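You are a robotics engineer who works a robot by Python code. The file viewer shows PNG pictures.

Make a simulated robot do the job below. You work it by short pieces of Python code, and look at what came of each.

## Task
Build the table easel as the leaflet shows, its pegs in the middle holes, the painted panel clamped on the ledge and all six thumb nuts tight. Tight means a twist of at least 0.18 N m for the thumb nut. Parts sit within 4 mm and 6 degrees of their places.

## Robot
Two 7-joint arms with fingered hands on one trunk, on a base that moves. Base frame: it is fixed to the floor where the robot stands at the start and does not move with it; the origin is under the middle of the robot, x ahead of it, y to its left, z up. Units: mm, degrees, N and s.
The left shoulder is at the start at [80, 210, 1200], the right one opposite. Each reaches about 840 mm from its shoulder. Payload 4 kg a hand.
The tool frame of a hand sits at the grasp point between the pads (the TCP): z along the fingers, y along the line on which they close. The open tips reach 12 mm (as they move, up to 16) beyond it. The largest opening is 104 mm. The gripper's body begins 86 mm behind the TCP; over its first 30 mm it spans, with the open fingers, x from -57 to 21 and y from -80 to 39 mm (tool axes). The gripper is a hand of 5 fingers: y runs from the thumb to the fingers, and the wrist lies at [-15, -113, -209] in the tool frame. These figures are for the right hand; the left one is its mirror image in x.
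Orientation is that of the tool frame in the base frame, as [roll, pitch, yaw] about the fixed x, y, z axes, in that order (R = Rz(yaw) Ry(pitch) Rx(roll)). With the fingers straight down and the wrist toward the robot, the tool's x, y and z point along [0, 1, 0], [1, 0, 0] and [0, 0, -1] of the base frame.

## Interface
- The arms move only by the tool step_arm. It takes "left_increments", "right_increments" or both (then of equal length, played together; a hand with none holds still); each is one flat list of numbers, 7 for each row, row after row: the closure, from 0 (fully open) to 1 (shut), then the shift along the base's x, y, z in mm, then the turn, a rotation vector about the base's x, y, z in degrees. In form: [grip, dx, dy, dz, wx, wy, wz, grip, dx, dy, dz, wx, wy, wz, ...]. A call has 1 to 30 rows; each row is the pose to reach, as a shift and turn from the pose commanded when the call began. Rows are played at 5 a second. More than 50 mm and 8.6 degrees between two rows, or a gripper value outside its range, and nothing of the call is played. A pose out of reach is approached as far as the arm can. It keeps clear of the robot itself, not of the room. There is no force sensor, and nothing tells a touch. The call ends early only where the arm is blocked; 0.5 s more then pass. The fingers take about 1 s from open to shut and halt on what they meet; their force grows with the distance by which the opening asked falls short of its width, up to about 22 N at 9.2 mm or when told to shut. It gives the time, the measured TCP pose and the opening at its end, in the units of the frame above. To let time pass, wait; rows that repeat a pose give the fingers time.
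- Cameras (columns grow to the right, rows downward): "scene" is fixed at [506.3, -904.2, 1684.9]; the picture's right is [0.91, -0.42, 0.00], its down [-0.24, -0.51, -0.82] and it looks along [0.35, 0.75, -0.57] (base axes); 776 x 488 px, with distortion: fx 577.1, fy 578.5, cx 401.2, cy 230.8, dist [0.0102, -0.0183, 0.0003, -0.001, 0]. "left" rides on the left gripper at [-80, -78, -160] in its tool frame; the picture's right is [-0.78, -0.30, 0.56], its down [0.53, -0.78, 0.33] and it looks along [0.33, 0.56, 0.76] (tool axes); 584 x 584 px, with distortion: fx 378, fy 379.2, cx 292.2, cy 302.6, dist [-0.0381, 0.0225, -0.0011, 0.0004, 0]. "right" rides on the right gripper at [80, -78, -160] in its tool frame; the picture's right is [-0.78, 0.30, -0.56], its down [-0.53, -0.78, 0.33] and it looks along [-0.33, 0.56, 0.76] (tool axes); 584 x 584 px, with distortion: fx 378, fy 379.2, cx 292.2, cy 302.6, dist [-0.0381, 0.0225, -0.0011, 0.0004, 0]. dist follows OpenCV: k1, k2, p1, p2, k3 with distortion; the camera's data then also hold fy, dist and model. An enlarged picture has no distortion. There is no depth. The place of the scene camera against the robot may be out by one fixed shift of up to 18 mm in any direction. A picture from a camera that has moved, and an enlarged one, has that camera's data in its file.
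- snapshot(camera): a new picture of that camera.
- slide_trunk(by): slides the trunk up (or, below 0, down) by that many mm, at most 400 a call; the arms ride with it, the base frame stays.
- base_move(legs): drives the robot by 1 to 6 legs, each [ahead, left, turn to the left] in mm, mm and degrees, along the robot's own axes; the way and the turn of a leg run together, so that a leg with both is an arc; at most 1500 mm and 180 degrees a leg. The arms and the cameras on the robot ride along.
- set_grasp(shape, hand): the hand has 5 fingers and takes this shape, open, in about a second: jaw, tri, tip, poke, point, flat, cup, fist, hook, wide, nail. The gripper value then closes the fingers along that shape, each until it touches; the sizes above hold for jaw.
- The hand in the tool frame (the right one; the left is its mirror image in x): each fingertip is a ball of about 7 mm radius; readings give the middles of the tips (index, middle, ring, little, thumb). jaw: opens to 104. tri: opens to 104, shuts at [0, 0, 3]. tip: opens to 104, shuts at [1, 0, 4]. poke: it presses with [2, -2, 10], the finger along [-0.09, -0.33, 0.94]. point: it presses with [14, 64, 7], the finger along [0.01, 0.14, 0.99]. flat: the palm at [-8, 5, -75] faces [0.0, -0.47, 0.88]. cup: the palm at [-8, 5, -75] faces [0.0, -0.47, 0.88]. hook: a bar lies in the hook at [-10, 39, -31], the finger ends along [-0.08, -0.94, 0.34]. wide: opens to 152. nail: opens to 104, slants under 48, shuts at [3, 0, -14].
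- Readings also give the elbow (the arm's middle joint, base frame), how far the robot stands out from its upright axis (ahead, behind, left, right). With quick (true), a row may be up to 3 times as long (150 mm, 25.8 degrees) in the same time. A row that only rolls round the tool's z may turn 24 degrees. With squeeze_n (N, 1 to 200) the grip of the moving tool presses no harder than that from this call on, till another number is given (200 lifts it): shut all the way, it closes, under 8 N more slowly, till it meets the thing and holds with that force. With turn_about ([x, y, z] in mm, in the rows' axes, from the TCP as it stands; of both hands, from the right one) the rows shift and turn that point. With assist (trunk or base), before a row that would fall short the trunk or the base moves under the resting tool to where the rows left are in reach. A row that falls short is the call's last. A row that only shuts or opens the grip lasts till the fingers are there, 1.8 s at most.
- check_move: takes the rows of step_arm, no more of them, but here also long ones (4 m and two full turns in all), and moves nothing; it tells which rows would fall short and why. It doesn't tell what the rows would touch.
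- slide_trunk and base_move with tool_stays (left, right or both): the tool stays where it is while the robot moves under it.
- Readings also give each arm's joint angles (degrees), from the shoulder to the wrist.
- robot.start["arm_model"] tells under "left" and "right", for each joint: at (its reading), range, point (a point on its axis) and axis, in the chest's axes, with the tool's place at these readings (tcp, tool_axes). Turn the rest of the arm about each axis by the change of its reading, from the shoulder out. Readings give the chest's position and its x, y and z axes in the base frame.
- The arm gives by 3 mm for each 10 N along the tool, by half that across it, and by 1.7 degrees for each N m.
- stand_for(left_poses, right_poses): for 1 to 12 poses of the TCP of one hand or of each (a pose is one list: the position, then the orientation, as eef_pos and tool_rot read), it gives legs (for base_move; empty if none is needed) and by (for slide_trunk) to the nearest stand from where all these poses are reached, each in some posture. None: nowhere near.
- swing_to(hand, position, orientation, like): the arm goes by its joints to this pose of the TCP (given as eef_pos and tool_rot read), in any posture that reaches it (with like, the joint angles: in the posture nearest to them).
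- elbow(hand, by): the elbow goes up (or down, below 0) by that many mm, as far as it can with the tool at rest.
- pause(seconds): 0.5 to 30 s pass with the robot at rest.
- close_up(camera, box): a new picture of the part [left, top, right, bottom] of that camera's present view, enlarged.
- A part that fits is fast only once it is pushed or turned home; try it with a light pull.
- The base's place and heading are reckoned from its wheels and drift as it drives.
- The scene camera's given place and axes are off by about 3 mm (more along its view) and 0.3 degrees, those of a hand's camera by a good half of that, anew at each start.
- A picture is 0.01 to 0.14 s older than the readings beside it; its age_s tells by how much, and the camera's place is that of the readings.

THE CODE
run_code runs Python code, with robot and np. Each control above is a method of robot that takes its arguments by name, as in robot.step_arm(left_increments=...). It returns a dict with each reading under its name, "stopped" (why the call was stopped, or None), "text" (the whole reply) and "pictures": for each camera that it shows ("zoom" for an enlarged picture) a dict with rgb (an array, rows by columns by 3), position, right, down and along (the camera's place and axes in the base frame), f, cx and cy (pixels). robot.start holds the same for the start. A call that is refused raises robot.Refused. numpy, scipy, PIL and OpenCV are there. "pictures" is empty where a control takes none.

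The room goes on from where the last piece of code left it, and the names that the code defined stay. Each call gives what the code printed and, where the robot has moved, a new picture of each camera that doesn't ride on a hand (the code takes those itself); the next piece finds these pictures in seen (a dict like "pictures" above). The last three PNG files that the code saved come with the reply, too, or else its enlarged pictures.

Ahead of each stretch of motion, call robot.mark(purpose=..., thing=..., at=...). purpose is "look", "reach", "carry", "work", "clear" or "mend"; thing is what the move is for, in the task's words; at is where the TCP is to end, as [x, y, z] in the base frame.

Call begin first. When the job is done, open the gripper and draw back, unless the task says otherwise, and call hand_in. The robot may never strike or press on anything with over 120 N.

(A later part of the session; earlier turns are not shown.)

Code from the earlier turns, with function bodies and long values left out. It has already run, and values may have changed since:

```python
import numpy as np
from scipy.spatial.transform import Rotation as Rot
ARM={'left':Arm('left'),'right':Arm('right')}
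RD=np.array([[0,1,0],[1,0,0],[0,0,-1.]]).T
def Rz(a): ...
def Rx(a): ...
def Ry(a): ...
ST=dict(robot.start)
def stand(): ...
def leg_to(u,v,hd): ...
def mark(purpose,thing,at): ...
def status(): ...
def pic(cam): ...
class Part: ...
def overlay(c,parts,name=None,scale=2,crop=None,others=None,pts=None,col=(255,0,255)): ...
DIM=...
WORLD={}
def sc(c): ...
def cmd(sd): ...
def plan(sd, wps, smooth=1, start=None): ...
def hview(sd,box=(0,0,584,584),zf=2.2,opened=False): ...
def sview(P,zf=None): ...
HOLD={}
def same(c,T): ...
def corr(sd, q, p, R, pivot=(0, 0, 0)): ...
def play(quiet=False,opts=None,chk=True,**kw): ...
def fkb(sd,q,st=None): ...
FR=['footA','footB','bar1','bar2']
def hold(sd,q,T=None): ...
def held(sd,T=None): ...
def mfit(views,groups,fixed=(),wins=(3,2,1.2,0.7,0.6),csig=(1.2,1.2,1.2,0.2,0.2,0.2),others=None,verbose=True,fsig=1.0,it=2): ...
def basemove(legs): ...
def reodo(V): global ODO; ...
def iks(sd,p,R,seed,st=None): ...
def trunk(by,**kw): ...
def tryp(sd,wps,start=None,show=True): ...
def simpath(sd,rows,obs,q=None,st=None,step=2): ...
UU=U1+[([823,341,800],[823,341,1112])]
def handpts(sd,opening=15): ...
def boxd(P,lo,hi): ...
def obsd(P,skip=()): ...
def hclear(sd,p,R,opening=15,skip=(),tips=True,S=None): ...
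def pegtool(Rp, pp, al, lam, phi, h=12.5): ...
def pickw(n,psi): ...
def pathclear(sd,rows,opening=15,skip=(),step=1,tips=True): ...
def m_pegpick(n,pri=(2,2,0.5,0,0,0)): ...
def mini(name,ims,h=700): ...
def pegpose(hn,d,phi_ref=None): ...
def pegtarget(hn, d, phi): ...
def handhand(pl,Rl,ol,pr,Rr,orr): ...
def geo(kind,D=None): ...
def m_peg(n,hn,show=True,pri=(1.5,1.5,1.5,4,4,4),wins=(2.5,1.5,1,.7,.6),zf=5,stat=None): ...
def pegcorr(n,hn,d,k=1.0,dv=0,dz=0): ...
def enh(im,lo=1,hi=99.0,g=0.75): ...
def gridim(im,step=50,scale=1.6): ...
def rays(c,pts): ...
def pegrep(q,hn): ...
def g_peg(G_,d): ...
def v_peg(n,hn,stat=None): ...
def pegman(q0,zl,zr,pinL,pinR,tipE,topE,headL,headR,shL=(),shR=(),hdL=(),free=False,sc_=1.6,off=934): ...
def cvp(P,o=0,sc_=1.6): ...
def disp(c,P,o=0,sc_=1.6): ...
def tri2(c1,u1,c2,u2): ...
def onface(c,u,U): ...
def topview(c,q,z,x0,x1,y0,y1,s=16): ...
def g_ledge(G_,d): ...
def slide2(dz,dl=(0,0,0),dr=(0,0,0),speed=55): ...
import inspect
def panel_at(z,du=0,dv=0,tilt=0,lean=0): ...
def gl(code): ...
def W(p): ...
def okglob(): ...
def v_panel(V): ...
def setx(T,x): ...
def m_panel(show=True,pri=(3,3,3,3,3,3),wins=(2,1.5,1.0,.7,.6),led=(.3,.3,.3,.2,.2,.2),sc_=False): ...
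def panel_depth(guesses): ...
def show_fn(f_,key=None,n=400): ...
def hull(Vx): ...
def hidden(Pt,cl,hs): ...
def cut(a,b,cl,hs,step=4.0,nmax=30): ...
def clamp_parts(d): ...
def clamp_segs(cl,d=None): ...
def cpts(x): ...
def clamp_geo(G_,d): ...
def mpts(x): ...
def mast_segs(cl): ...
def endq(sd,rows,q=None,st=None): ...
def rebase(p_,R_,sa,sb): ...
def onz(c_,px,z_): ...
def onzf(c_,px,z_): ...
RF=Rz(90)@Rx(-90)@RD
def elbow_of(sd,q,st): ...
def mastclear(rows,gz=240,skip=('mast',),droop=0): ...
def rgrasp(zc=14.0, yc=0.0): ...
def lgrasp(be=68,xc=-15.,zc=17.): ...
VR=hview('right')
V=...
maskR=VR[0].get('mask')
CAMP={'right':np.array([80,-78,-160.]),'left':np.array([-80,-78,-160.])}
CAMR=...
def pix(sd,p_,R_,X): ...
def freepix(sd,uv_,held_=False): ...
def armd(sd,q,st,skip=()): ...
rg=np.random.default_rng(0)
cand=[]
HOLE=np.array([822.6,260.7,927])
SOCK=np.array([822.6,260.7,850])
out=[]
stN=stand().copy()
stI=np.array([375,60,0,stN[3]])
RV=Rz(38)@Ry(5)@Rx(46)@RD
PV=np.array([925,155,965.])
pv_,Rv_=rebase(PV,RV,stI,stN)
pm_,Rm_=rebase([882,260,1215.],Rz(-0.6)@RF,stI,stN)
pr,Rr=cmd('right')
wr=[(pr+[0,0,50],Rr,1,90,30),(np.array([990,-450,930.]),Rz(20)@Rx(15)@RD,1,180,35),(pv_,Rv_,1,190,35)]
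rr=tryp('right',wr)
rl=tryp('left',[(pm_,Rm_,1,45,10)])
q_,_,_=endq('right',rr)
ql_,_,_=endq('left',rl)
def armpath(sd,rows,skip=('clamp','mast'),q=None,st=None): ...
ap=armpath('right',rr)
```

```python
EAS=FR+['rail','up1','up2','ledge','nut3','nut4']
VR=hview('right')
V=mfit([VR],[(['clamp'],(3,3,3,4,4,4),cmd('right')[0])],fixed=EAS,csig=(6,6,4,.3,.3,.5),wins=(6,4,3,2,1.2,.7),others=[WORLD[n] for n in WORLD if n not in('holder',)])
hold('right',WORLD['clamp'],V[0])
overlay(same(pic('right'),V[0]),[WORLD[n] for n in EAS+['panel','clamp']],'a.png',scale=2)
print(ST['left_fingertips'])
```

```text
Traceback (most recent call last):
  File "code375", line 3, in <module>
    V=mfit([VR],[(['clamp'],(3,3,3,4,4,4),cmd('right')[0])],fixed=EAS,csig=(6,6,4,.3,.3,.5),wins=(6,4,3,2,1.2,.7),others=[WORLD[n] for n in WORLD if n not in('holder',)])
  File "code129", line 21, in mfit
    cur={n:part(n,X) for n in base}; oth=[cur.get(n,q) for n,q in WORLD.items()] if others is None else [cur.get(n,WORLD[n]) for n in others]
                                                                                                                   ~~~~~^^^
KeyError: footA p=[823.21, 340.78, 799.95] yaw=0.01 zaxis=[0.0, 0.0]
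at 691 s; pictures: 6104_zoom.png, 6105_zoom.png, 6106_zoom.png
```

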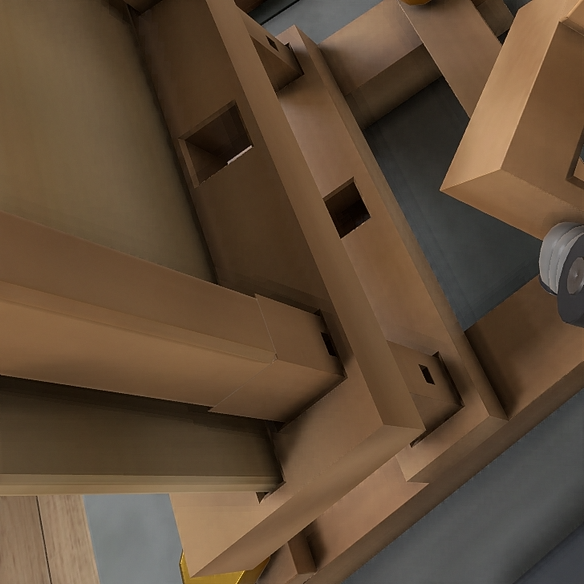

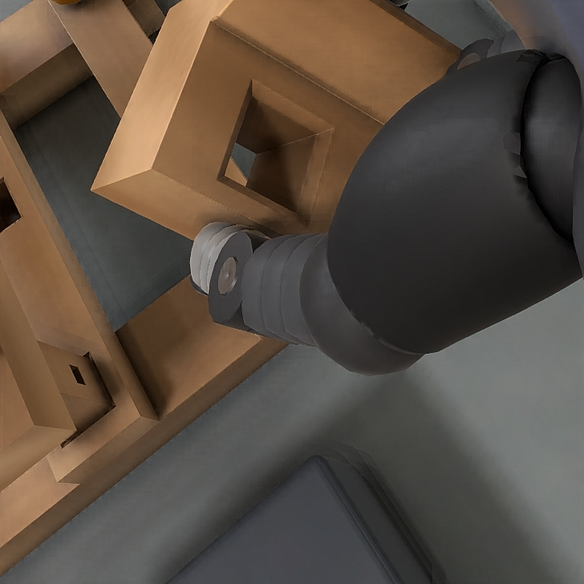

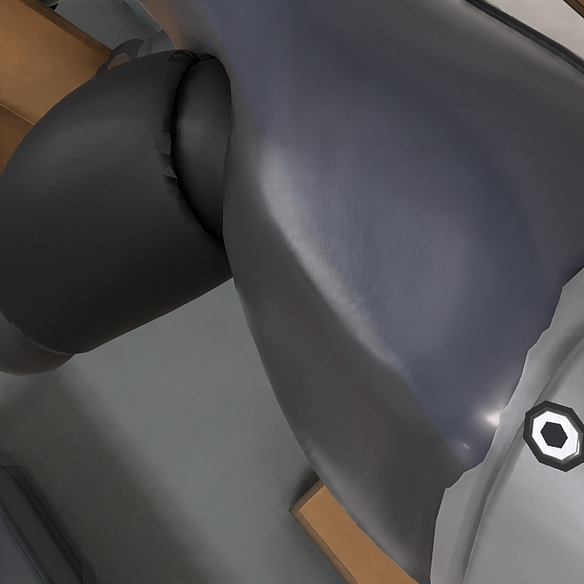

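```python
V=mfit([VR],[(['clamp'],(3,3,3,6,6,6),cmd('right')[0])],fixed=EAS,csig=(6,6,4,.3,.3,.5),wins=(7,5,4,3,2,1.2,.7))
hold('right',WORLD['clamp'],V[0])
overlay(same(pic('right'),V[0]),[WORLD[n] for n in EAS+['panel','clamp']],'a.png',scale=2)
print(ST['left_fingertips'],ST['right_fingertips'])
```

```text
right [-1.95, 5.72, -1.39, 0.23, 0.48, 0.53] {'up2': (86, 0.14), 'clamp': (464, 0.07), 'footA': (100, 0.1), 'bar1': (103, 0.12), 'rail': (348, 0.07), 'up1': (120, 0.11), 'ledge': (275, 0.22), 'nut3': (166, 0.44), 'footB': (70, 0.23), 'bar2': (6, 0.44)}
   clamp [921.48, 151.59, 973.5] [133.37, -4.9, -140.22] d [7.11, 4.27, -0.6, -0.58, 0.95, -0.12] sd [0.09, 0.15, 0.25, 0.16, 0.16, 0.12]
  in hand [2.78, -9.46, -7.85] [-0.1, 0.9, -91.6] tcp [926.0, 159.9, 965.2] cmd off [7.4, 4.2, 0.2]
[[-9.0, 12.5, 5.1], [10.1, 12.2, 3.9], [24.8, -3.7, -65.8], [36.7, -5.1, -69.8], [0.4, -15.1, 3.5]] [[8.2, 27.9, 4.4], [-8.7, 27.6, 3.7], [-25.9, -4.2, -65.0], [-36.4, -6.3, -70.0], [0.2, -32.1, 2.6]]
at 691 s; pictures: a.png
```

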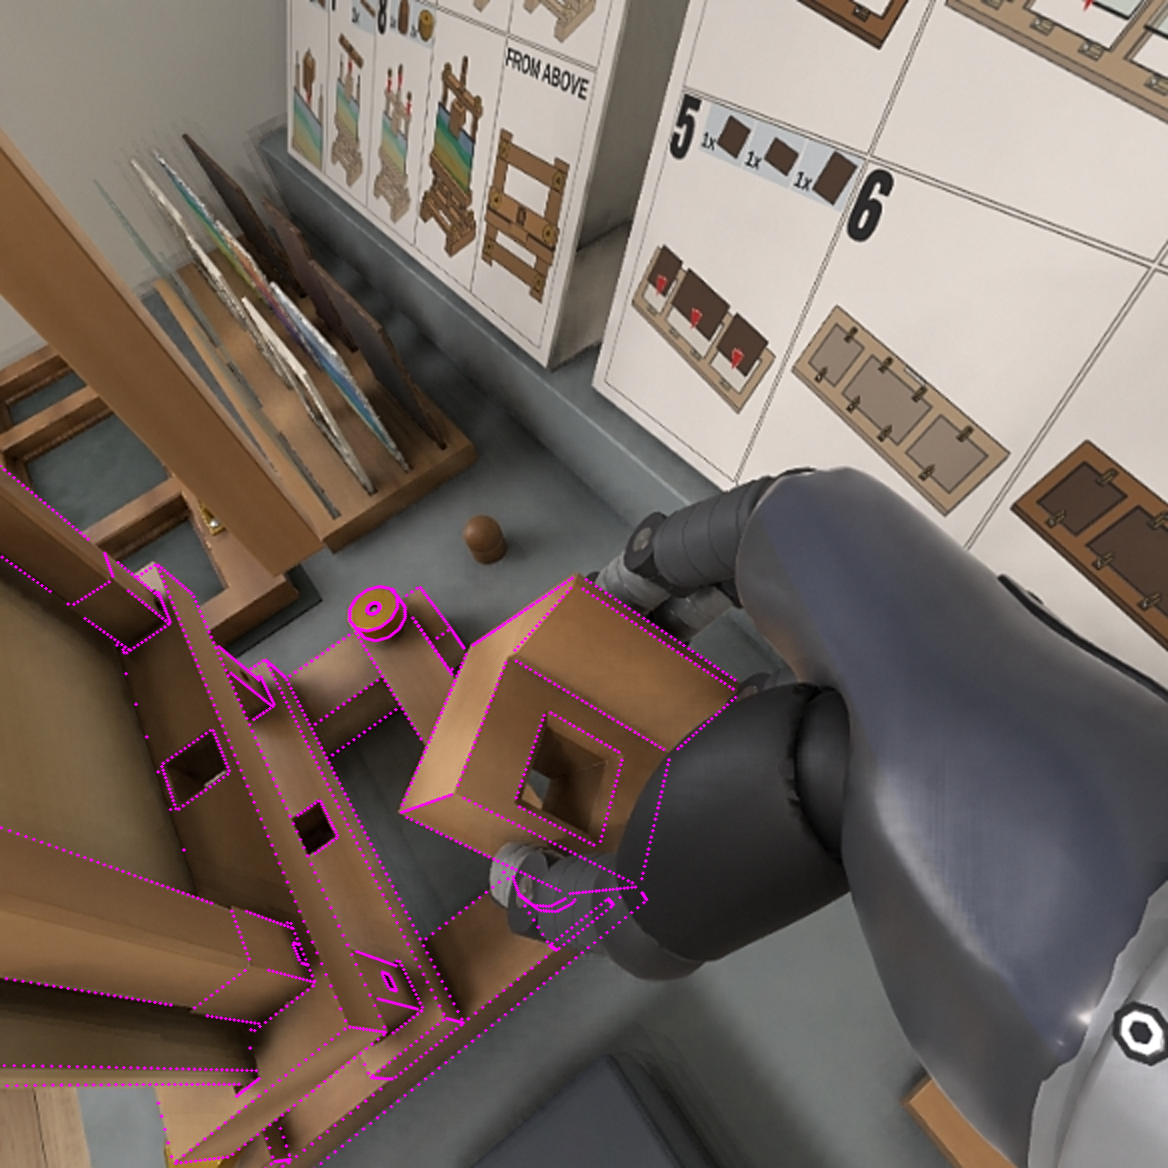

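```python
V=reodo(V); XR=V[0][0]['x']; print(XR)
HOLD['left']=('mast','mast',np.array([239.6,0.,4.]),Rot.from_euler('xyz',[-90,-1,90.5],degrees=True).as_matrix()); held('left',None)
def m_mast(wins=(6,4,3,2,1.2,.7),pri=(3,3,3,4,4,4),show=True,scan=0):
    global XR
    M=WORLD['mast']; pv=M.p+M.R[:,2]*240
    VR=setx(hview('right'),XR); VL=hview('left'); sv=sview(M.p+M.R[:,2]*200,zf=4)
    V=mfit([VR,VL,[sv]],[(['mast'],pri,pv),(['ledge'],(.5,.5,.5,.3,.3,.3))],fixed=[n for n in EAS if n!='ledge'],csig=(3,3,3,.3,.3,.3),wins=wins)
    XR=V[0][0]['x']
    M=WORLD['mast']; L=WORLD['ledge']
    print('foot',(L.R.T@(M.p-L.p)-[0,0,DIM['ledge']['H']]).round(2),'lean u,v',np.degrees(M.R[:2,2]).round(2),'yaw',((np.degrees(np.arctan2(M.R[1,0],M.R[0,0]))+45)%90-45).round(2))
    if show:
        ps=[WORLD[n] for n in ['mast','ledge','rail','up1','up2','panel']]
        overlay(same(pic('right'),V[0]),ps,'a.png',scale=2); overlay(same(pic('left'),V[1]),ps,'b.png',scale=1.2); overlay(sv,ps,'c.png',scale=1.3)
    return V
V=m_mast(wins=(8,6,4,3,2,1.2,.7))
hold('left',WORLD['mast'],V[1])
```

```text
ODO [ 15.47 -15.34  -1.01] -> [ 21.   -13.51  -1.25]
  rest right [-0.66  0.08  0.64  0.4   0.46  0.36]
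[-0.66  0.08  0.64  0.4   0.46  0.36]
  right [0.72, 0.02, 0.69, 0.41, 0.23, 0.29] {'mast': (39, 0.22), 'up2': (88, 0.33), 'ledge': (288, 0.06), 'footA': (105, 0.09), 'bar1': (103, 0.12), 'rail': (344, 0.04), 'up1': (110, 0.14), 'nut3': (165, 0.41), 'footB': (70, 0.15), 'bar2': (6, 0.34)}
  left [-0.89, 3.81, -5.46, -0.36, 0.06, 0.16] {'mast': (244, 0.07)}
  scene [0.0, 0.0, 0.0, 0.0, 0.0, 0.0] {'mast': (152, 0.15), 'up1': (2, 1.22), 'up2': (7, 0.94)}
   mast [892.92, 272.72, 977.48] [-1.18, -1.36, 85.16] d [1.75, 7.32, 1.97, 0.79, -1.23, -3.31] sd [0.43, 0.86, 0.41, 0.24, 0.11, 0.34]
   ledge [822.65, 260.6, 904.02] [-0.03, -1.46, -0.42] d [0.18, 0.01, 1.25, 0.22, -0.27, 0.2] sd [0.11, 0.18, 0.24, 0.13, 0.17, 0.06]
foot [72.03 12.59 47.85] lean u,v [-1.29 -1.25] yaw -4.84
  in hand [239.88, 0.88, 9.4] [-91.4, -4.8, 91.0] tcp [883.9, 270.5, 1217.4] cmd off [2.1, 8.2, 2.4]
at 691 s; pictures: a.png, b.png, c.png
```

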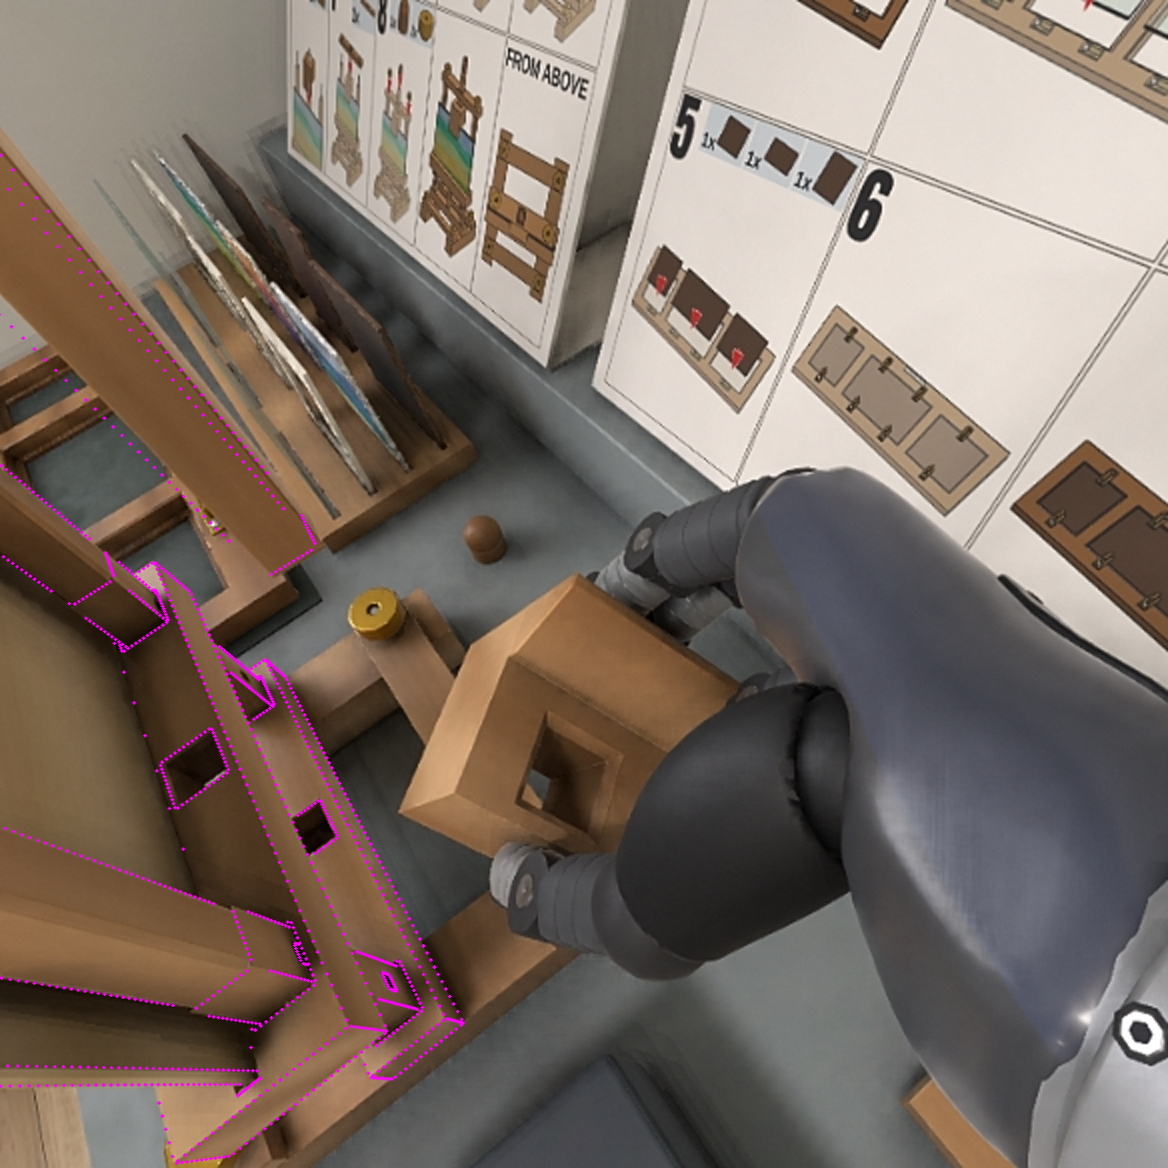

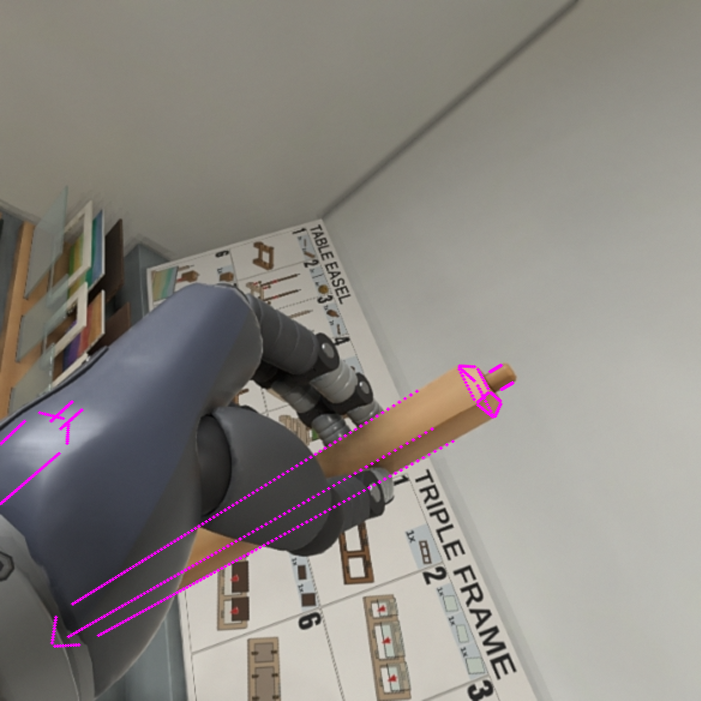

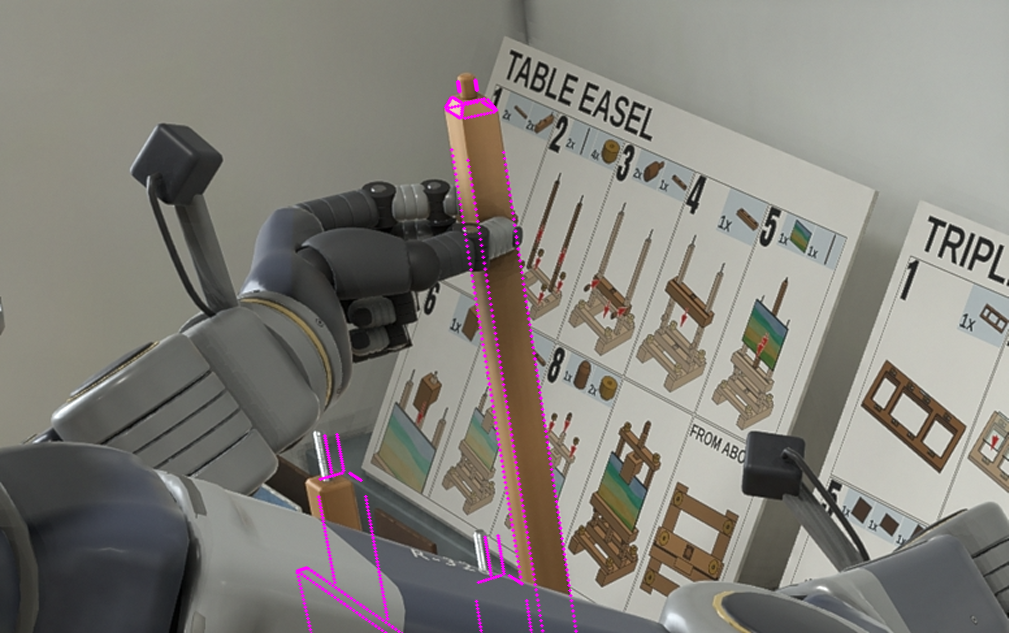

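```python
WORLD['up1']=Part('up1','up',[822.0,180.5,804.4],R=Ry(-1.1)@Rz(-0.5)); WORLD['up2']=Part('up2','up',[823.6,340.7,804.4],R=Ry(-1.1)@Rz(-0.5))
L=WORLD['ledge']; WORLD['ledge']=Part('ledge','ledge',[821.5,260.6,903],R=L.R); P0=WORLD['panel']; WORLD['panel']=Part('panel','panel',P0.p+[-1,0,0],R=P0.R)
BASE=FR+['rail','nut1','nut2','nut3','nut4']
XR=np.zeros(6)
def m_mast(wins=(6,4,3,2,1.2,.7),pri=(3,3,3,4,4,4),show=True,up=(.3,.3,.1,.6,.6,.5),led=(1,.5,.5,.3,.5,.3),svz=170):
    global XR
    M=WORLD['mast']; pv=M.p+M.R[:,2]*240
    VR=setx(hview('right'),XR); VL=hview('left'); sv=sview(np.array([840,260,1130.]),zf=4); s2=sview(np.array([800,260,870.]),zf=5)
    V=mfit([VR,VL,[sv,s2]],[(['mast'],pri,pv),(['ledge'],led),(['panel'],(1,.5,.5,.3,.7,.3)),(['up1'],up,WORLD['up1'].p+[0,0,20]),(['up2'],up,WORLD['up2'].p+[0,0,20])],fixed=BASE,csig=(3,3,3,.3,.3,.3),wins=wins)
    XR=V[0][0]['x']
    M=WORLD['mast']; L=WORLD['ledge']
    print('foot',(L.R.T@(M.p-L.p)-[0,0,DIM['ledge']['H']]).round(2),'lean u,v',np.degrees(M.R[:2,2]).round(2),'yaw',((np.degrees(np.arctan2(M.R[1,0],M.R[0,0]))+45)%90-45).round(2))
    if show:
        ps=[WORLD[n] for n in ['mast','ledge','rail','up1','up2','panel']]
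        overlay(same(pic('right'),V[0]),ps,'a.png',scale=2); overlay(s2,ps+[WORLD[n] for n in FR],'b.png',scale=1.5); overlay(sv,ps,'c.png',scale=1.5)
    return V
M=WORLD['mast']; WORLD['mast']=Part('mast','mast',M.p+[2,-4,0],R=Rz(3)@M.R)
V=m_mast(wins=(6,4,3,2,1.2,.7))
hold('left',WORLD['mast'],V[1])
```

```text
right [3.35, -3.51, 2.8, -0.09, -0.35, -0.14] {'mast': (96, 0.19), 'up2': (56, 0.42), 'ledge': (286, 0.08), 'up1': (122, 0.07), 'footA': (110, 0.1), 'bar1': (107, 0.1), 'rail': (343, 0.12), 'nut3': (162, 0.27), 'panel': (39, 0.06), 'footB': (69, 0.08), 'bar2': (6, 0.45), 'nut1': (2, 0.43)}
  left [0.36, 2.98, -5.67, -0.42, 0.09, 0.16] {'mast': (243, 0.08)}
  scene [0.0, 0.0, 0.0, 0.0, 0.0, 0.0] {'mast': (105, 0.12), 'panel': (31, 0.36), 'up2': (18, 0.89), 'ledge': (105, 0.3), 'up1': (24, 0.8), 'footA': (25, 0.7), 'footB': (25, 0.45), 'bar1': (44, 0.48), 'bar2': (83, 0.44), 'rail': (86, 0.89), 'nut1': (41, 0.48), 'nut2': (41, 0.58), 'nut4': (51, 0.49)}
   mast [892.66, 272.19, 976.22] [-1.22, -1.39, 85.44] d [-2.73, 3.6, -1.27, 0.03, -0.05, -2.72] sd [0.4, 0.78, 0.53, 0.19, 0.09, 0.28]
   ledge [821.36, 261.18, 902.77] [0.02, -2.38, -0.48] d [-0.14, 0.58, -0.23, 0.05, -0.92, -0.06] sd [0.1, 0.14, 0.12, 0.08, 0.16, 0.04]
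   panel [804.44, 261.05, 907.63] [0.05, -2.36, -0.66] d [-0.96, 0.55, 0.05, 0.06, -0.69, -0.19] sd [0.51, 0.22, 0.47, 0.21, 0.29, 0.24]
   up1 [822.25, 180.82, 804.39] [-0.1, -1.04, -0.44] d [0.27, 0.36, -0.01, -0.11, 0.06, 0.06] sd [0.14, 0.19, 0.1, 0.14, 0.12, 0.37]
   up2 [823.61, 341.02, 804.41] [1.48, -1.97, -0.46] d [-0.29, -0.19, -0.0, 1.46, -0.88, 0.08] sd [0.18, 0.28, 0.1, 0.2, 0.1, 0.48]
foot [74.19 11.64 46.62] lean u,v [-1.33 -1.29] yaw -4.56
  in hand [239.84, 0.97, 9.57] [-91.5, -4.6, 91.1] tcp [883.6, 269.8, 1216.1] cmd off [1.8, 7.6, 1.1]
at 691 s; pictures: a.png, b.png, c.png
```

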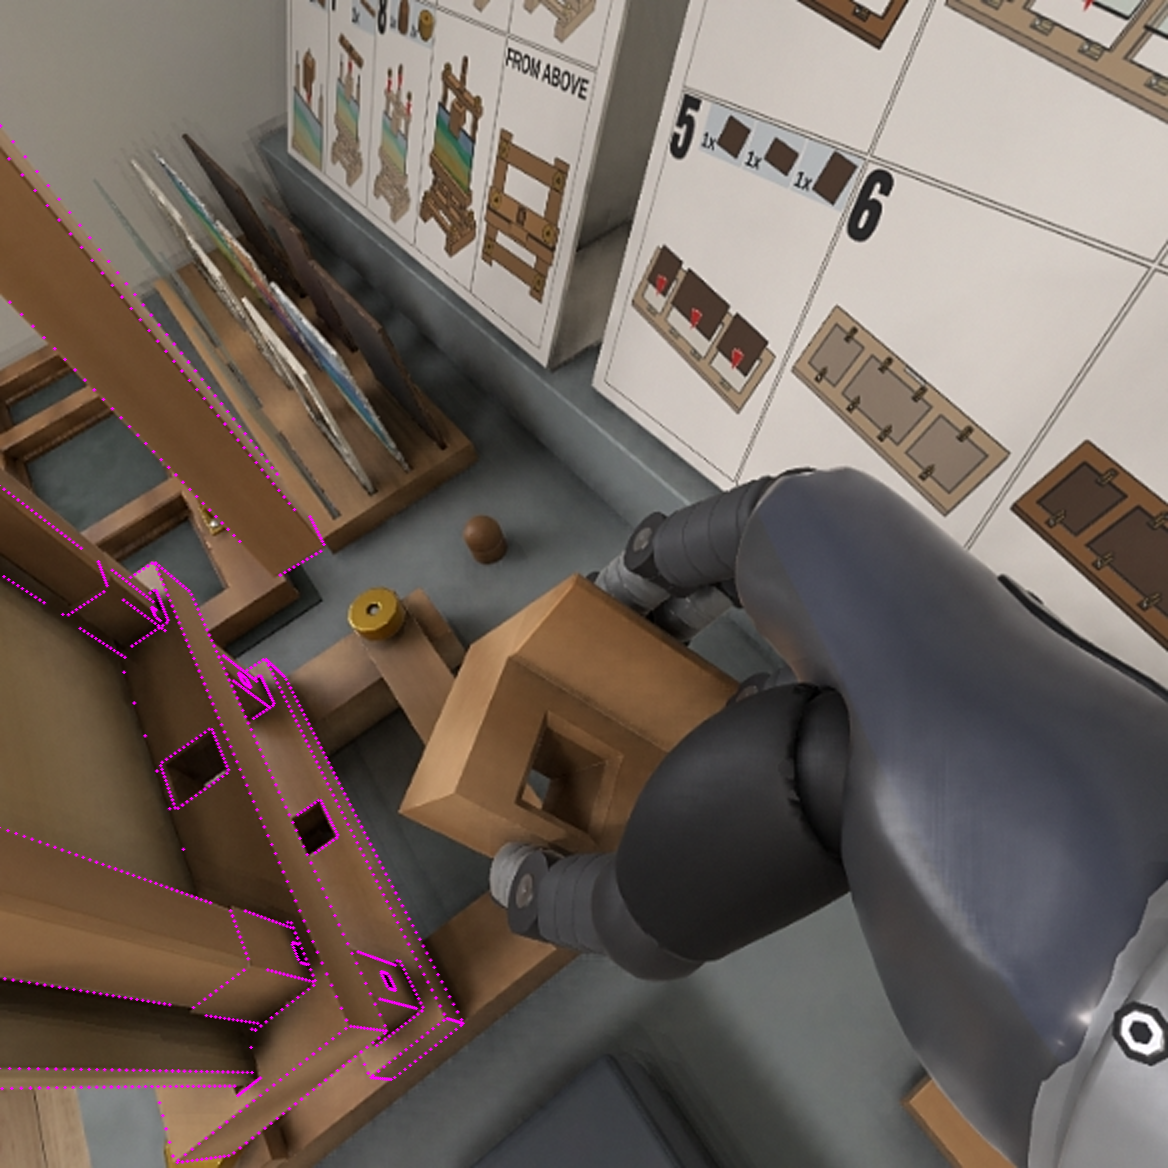

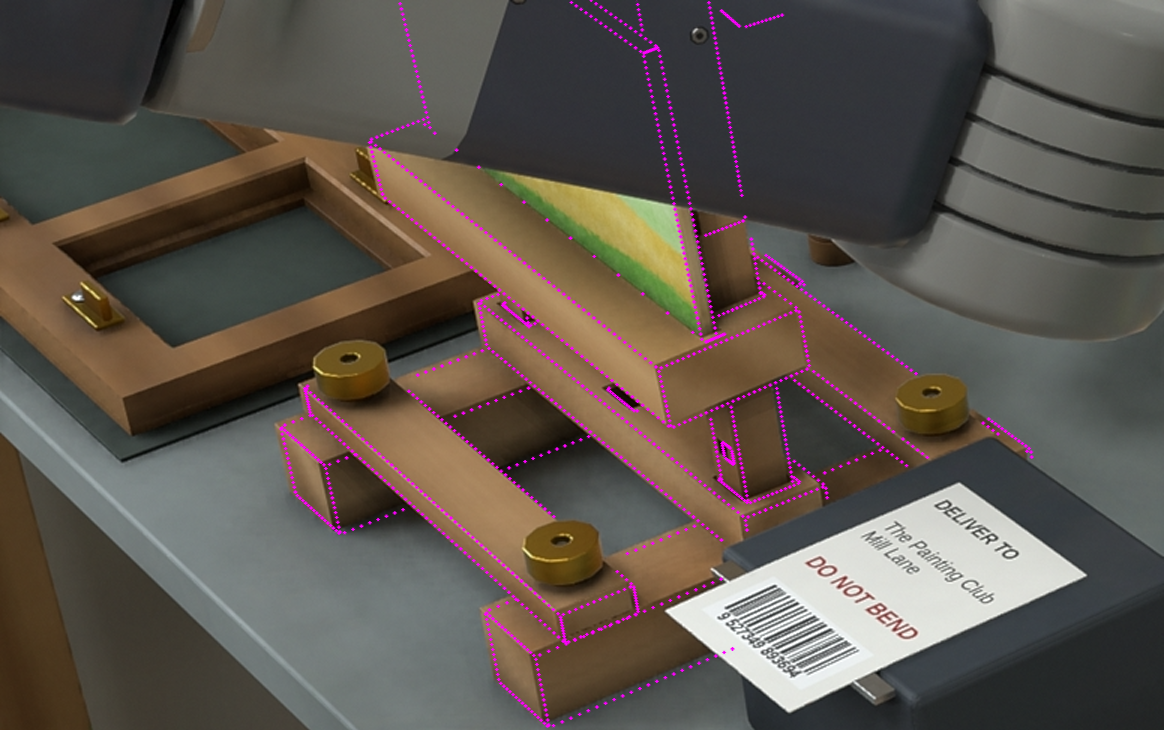

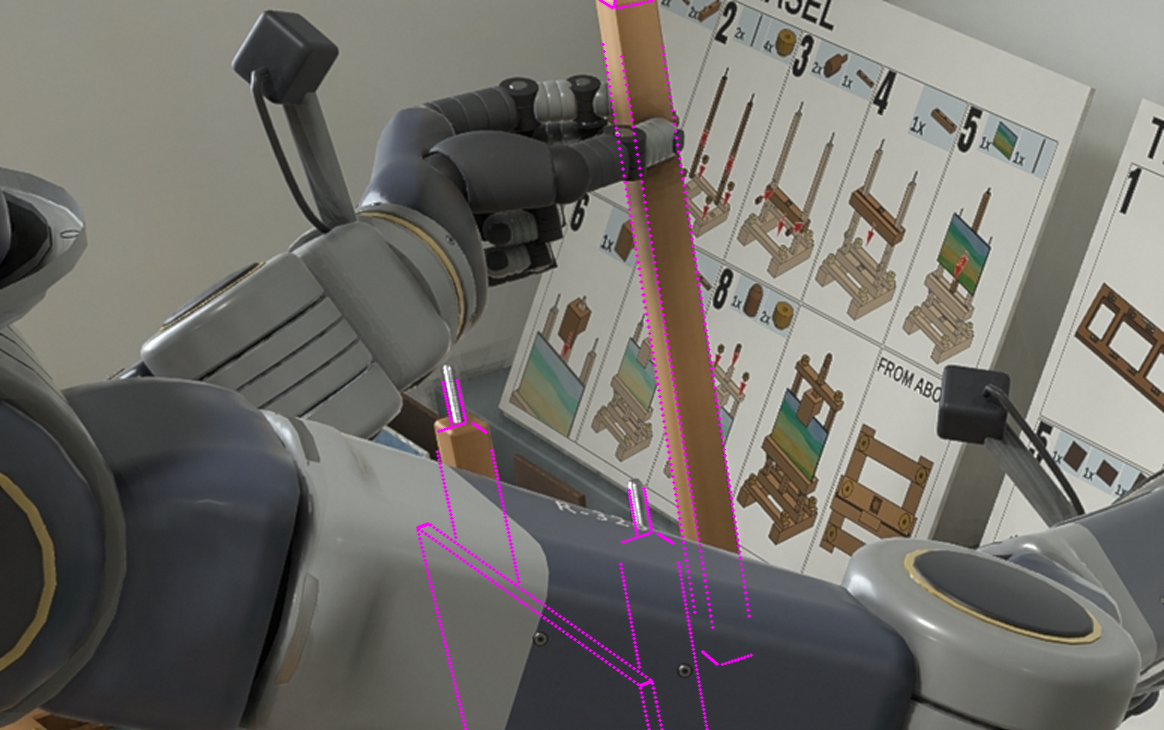

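```python
WORLD['up2']=Part('up2','up',[823.8,341.0,804.4],R=Ry(-1.15)@Rx(-0.1)@Rz(-0.5))
def mast_at(z,du=0,dv=0,lu=-1.2,lv=0):
    L=WORLD['ledge']; h_=L.p+L.R@[0,0,DIM['ledge']['H']]; R_=Ry(lu)@Rx(-lv)@Rz(90-0.5)
    return h_+R_[:,2]*z+[du,dv,0],R_
p1,R1=corr('left',WORLD['mast'],*mast_at(22,du=14)); p2,R2=corr('left',WORLD['mast'],*mast_at(4.5,du=0.5))
print(p1,p2,Rot.from_matrix(R2@RF.T).as_euler('xyz',degrees=True))
rl=tryp('left',[(p1,R2,1,55,10),(p2,R2,1,28,10)]); simpath('left',rl,UU,step=5); print(pathclear('left',rl,opening=18,skip=('mast',)),armpath('left',rl))
p3,R3=corr('left',WORLD['mast'],*mast_at(-95))
rl2=tryp('left',[(p1,R2,1,55,10),(p2,R2,1,28,10),(p3,R3,1,100,10)]); simpath('left',rl2[-6:],UU,step=5,q=endq('left',rl)[0]); print(pathclear('left',rl2[-6:],opening=18,skip=('mast',)),armpath('left',rl2)[-6:])
```

```text
[ 823.94  256.28 1187.52] [ 810.8   256.28 1170.02] [-1.37  0.12  3.51]
11 every row is in reach
0 [877.0, 262.0, 1213.0] q [39, 16, -77, 118, -69, -84, 150] e 0.0 elb [500.0, 334.0, 1031.0] clear 118
5 [829.0, 257.0, 1190.0] q [46, -17, -75, 120, -93, -64, 153] e 0.0 elb [377.0, 219.0, 1035.0] clear 119
10 [811.0, 256.0, 1170.0] q [36, -23, -64, 120, -100, -61, 160] e 0.0 elb [341.0, 211.0, 1048.0] clear 117
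[(69.1, 'up2'), (67.9, 'up2'), (68.1, 'up2'), (69.9, 'up2'), (73.2, 'up2'), (75.2, 'up1'), (73.4, 'up1'), (70.7, 'up1'), (68.3, 'up1'), (66.3, 'up1'), (65.3, 'up1')] [(79, 'up1'), (83, 'up1'), (87, 'up1'), (92, 'up1'), (98, 'up1'), (103, 'up1'), (107, 'up1'), (109, 'up1'), (110, 'up1'), (112, 'up1'), (113, 'up1')]
16 left hand would fall short: row 14, 15, 16 (row 14: joint 7 at its end (1 is at the shoulder); short by 5.0 mm and 0.0 degrees; another posture of the arm reaches the last pose; with assist the robot looks for a place from which t
0 [811.0, 256.0, 1159.0] q [35, -24, -61, 118, -101, -60, 163] e 0.0 elb [336.0, 211.0, 1050.0] clear 112
5 [812.0, 256.0, 1071.0] q [0, -14, -34, 108, -91, -74, 170] e 20.6 elb [363.0, 282.0, 1034.0] clear 95
[(56.8, 'up1'), (44.5, 'up1'), (37.5, 'up1'), (32.4, 'up1'), (27.3, 'panel'), (17.6, 'panel')] [(110, 'up1'), (107, 'up1'), (102, 'up1'), (99, 'panel'), (94, 'panel'), (91, 'panel')]
at 691 s; pictures: scene
```

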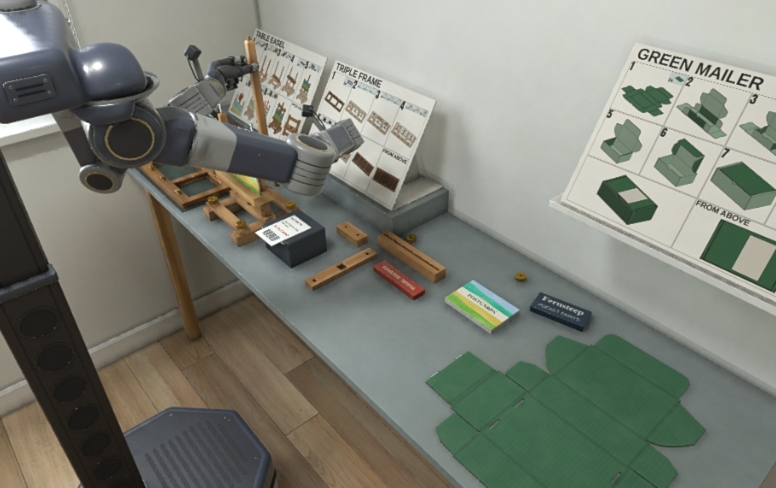

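```python
for dz in (60,80,100):
    st_=stand().copy(); q=np.array(ST['left_joint angles'],float); qr=np.array(ST['right_joint angles'],float)
    for k in range(1,11):
        s2_=st_.copy(); s2_[3]-=dz*k/10; q,e=iks('left',*cmd('left'),q,s2_); qr,e2=iks('right',*cmd('right'),qr,s2_)
    print(dz,q.round(),qr.round(),armd('right',qr,s2_,('mast','clamp')),armd('left',q,s2_,('mast','clamp')))
    simpath('left',rl2,UU,q=q,st=s2_,step=5)
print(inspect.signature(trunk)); show_fn(trunk)
```

```text
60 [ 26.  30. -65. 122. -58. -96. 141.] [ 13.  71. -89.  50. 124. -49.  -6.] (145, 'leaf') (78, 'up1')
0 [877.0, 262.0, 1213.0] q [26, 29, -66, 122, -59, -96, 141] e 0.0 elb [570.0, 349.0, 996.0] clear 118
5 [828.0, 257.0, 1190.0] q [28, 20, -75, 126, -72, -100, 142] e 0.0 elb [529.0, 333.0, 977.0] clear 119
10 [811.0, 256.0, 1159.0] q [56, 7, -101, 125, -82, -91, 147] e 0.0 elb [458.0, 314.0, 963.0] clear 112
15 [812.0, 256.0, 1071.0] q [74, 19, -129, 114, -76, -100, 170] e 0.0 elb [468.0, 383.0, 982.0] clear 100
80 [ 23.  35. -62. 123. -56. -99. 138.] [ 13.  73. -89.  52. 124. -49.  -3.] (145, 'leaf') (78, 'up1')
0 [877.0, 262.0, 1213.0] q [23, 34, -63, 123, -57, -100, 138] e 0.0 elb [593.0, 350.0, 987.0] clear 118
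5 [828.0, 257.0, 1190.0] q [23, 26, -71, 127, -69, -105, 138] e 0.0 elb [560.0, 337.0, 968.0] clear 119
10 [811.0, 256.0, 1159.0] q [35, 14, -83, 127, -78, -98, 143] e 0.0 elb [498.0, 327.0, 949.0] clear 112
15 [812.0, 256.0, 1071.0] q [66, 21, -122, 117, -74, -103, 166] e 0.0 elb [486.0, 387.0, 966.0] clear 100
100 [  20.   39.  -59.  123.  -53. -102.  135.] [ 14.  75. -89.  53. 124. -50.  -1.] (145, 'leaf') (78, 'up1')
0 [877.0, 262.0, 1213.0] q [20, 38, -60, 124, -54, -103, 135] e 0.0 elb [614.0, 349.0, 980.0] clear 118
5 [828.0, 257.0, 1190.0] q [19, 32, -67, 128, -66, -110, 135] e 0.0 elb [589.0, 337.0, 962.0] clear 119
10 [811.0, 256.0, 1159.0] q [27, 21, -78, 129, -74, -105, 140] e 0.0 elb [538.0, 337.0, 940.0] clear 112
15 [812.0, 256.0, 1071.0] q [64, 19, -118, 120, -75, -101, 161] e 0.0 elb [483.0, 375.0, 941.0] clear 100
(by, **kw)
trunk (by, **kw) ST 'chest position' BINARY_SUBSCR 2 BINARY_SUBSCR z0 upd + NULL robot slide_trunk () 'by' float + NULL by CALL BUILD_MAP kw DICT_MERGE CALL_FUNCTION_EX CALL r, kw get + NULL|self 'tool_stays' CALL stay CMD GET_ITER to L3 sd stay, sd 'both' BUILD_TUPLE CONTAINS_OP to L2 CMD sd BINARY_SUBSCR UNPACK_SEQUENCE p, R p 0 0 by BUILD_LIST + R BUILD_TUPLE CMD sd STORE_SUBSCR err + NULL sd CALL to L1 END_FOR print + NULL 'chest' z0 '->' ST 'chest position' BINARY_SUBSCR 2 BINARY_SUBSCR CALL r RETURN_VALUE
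at 691 s; pictures: none, as the robot has not moved
```

```python
mark('carry','mast',[822,260.7,1075])
trunk(-100,tool_stays='both'); status()
rl2=tryp('left',[(p1,R2,1,55,10),(p2,R2,1,28,10),(p3,R3,1,100,10)])
p1,R1=p1+[0,0,0],R2; p2=p2+[0,0,3]
play(left=plan('left',[(p1,R2,1,55,10),(p2,R2,1,28,10)]))
p_,R_=mast_at(7.5,du=0.5); WORLD['mast']=Part('mast','mast',p_,R=R_)
XR=np.zeros(6)
V=m_mast(up=(.1,.1,.1,.2,.3,.2),led=(.5,.3,.3,.2,.3,.2))
```

```text
left at [889.4, 265.0, 1217.5] off [7.6, 2.7, 2.5] [0.1, 0.17, 0.2] open 9.6 q [20, 40, -58, 123, -53, -102, 134] t 692.7
right at [929.3, 159.2, 966.5] off [4.4, 1.8, 1.5] [0.0, -0.15, -0.17] open 43.3 q [15, 76, -89, 55, 124, -49, 0] t 692.7
chest 1320.4 -> 1220.8
left [ 889.4   265.03 1217.5 ] rot [-69.25 -68.95  69.03] open 9.6 tri q [20, 40, -58, 123, -53, -102, 134] elb [621.0, 353.0, 982.0]
right [929.28 159.16 966.5 ] rot [42.56 19.56 33.82] open 43.3 tri q [15, 76, -89, 55, 124, -49, 0] elb [733.0, -238.0, 1147.0]
stand [ 374.98   61.84    0.05 1220.8 ] t 692.7
16 every row is in reach
left at [816.6, 258.1, 1172.9] off [5.8, 1.8, -0.1] [0.19, 0.08, 0.04] open 9.5 q [8, 16, -56, 130, -78, -98, 133] t 695.8
  right [2.58, -1.91, 2.4, 0.0, -0.36, -0.21] {'up2': (78, 0.09), 'mast': (74, 0.2), 'ledge': (246, 0.05), 'up1': (122, 0.08), 'footA': (108, 0.09), 'bar1': (106, 0.09), 'rail': (344, 0.11), 'nut3': (161, 0.28), 'panel': (38, 0.06), 'footB': (70, 0.06), 'bar2': (7, 0.38), 'nut1': (4, 0.5), 'nut4': (4, 0.15)}
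  left [-1.5, 0.22, -1.92, 0.06, -0.22, -0.38] {'mast': (93, 0.18), 'panel': (2, 0.34), 'up1': (3, 0.29)}
  scene [0.0, 0.0, 0.0, 0.0, 0.0, 0.0] {'mast': (134, 0.17), 'panel': (131, 0.08), 'up1': (62, 0.18), 'up2': (39, 0.23), 'footA': (11, 0.67), 'footB': (19, 0.37), 'bar1': (2, 0.87), 'bar2': (62, 0.4), 'rail': (36, 0.78), 'nut1': (40, 0.54), 'nut2': (5, 0.6)}
   mast [819.06, 261.38, 933.79] [-0.55, 0.19, 90.15] d [1.05, 0.98, -0.22, -0.2, 0.65, 0.65] sd [0.24, 0.51, 0.24, 0.12, 0.07, 0.4]
   ledge [821.6, 261.1, 903.07] [0.02, -2.41, -0.46] d [0.24, -0.07, 0.3, -0.0, -0.03, 0.03] sd [0.12, 0.15, 0.21, 0.11, 0.17, 0.05]
   panel [804.08, 261.31, 908.3] [-0.03, -2.31, -0.54] d [-0.35, 0.26, 0.67, -0.08, 0.05, 0.12] sd [0.23, 0.17, 0.22, 0.08, 0.16, 0.05]
   up1 [822.29, 180.77, 804.38] [-0.29, -1.07, -0.46] d [0.03, 0.02, -0.0, -0.19, -0.03, -0.03] sd [0.08, 0.09, 0.1, 0.06, 0.04, 0.19]
   up2 [823.68, 340.89, 804.41] [-0.39, -1.06, -0.53] d [-0.08, -0.01, 0.01, -0.3, 0.09, -0.04] sd [0.08, 0.1, 0.1, 0.09, 0.05, 0.18]
foot [-1.25  0.27  7.  ] lean u,v [-0.55  0.19] yaw 0.15
at 696 s; pictures: scene, a.png, b.png, c.png
```

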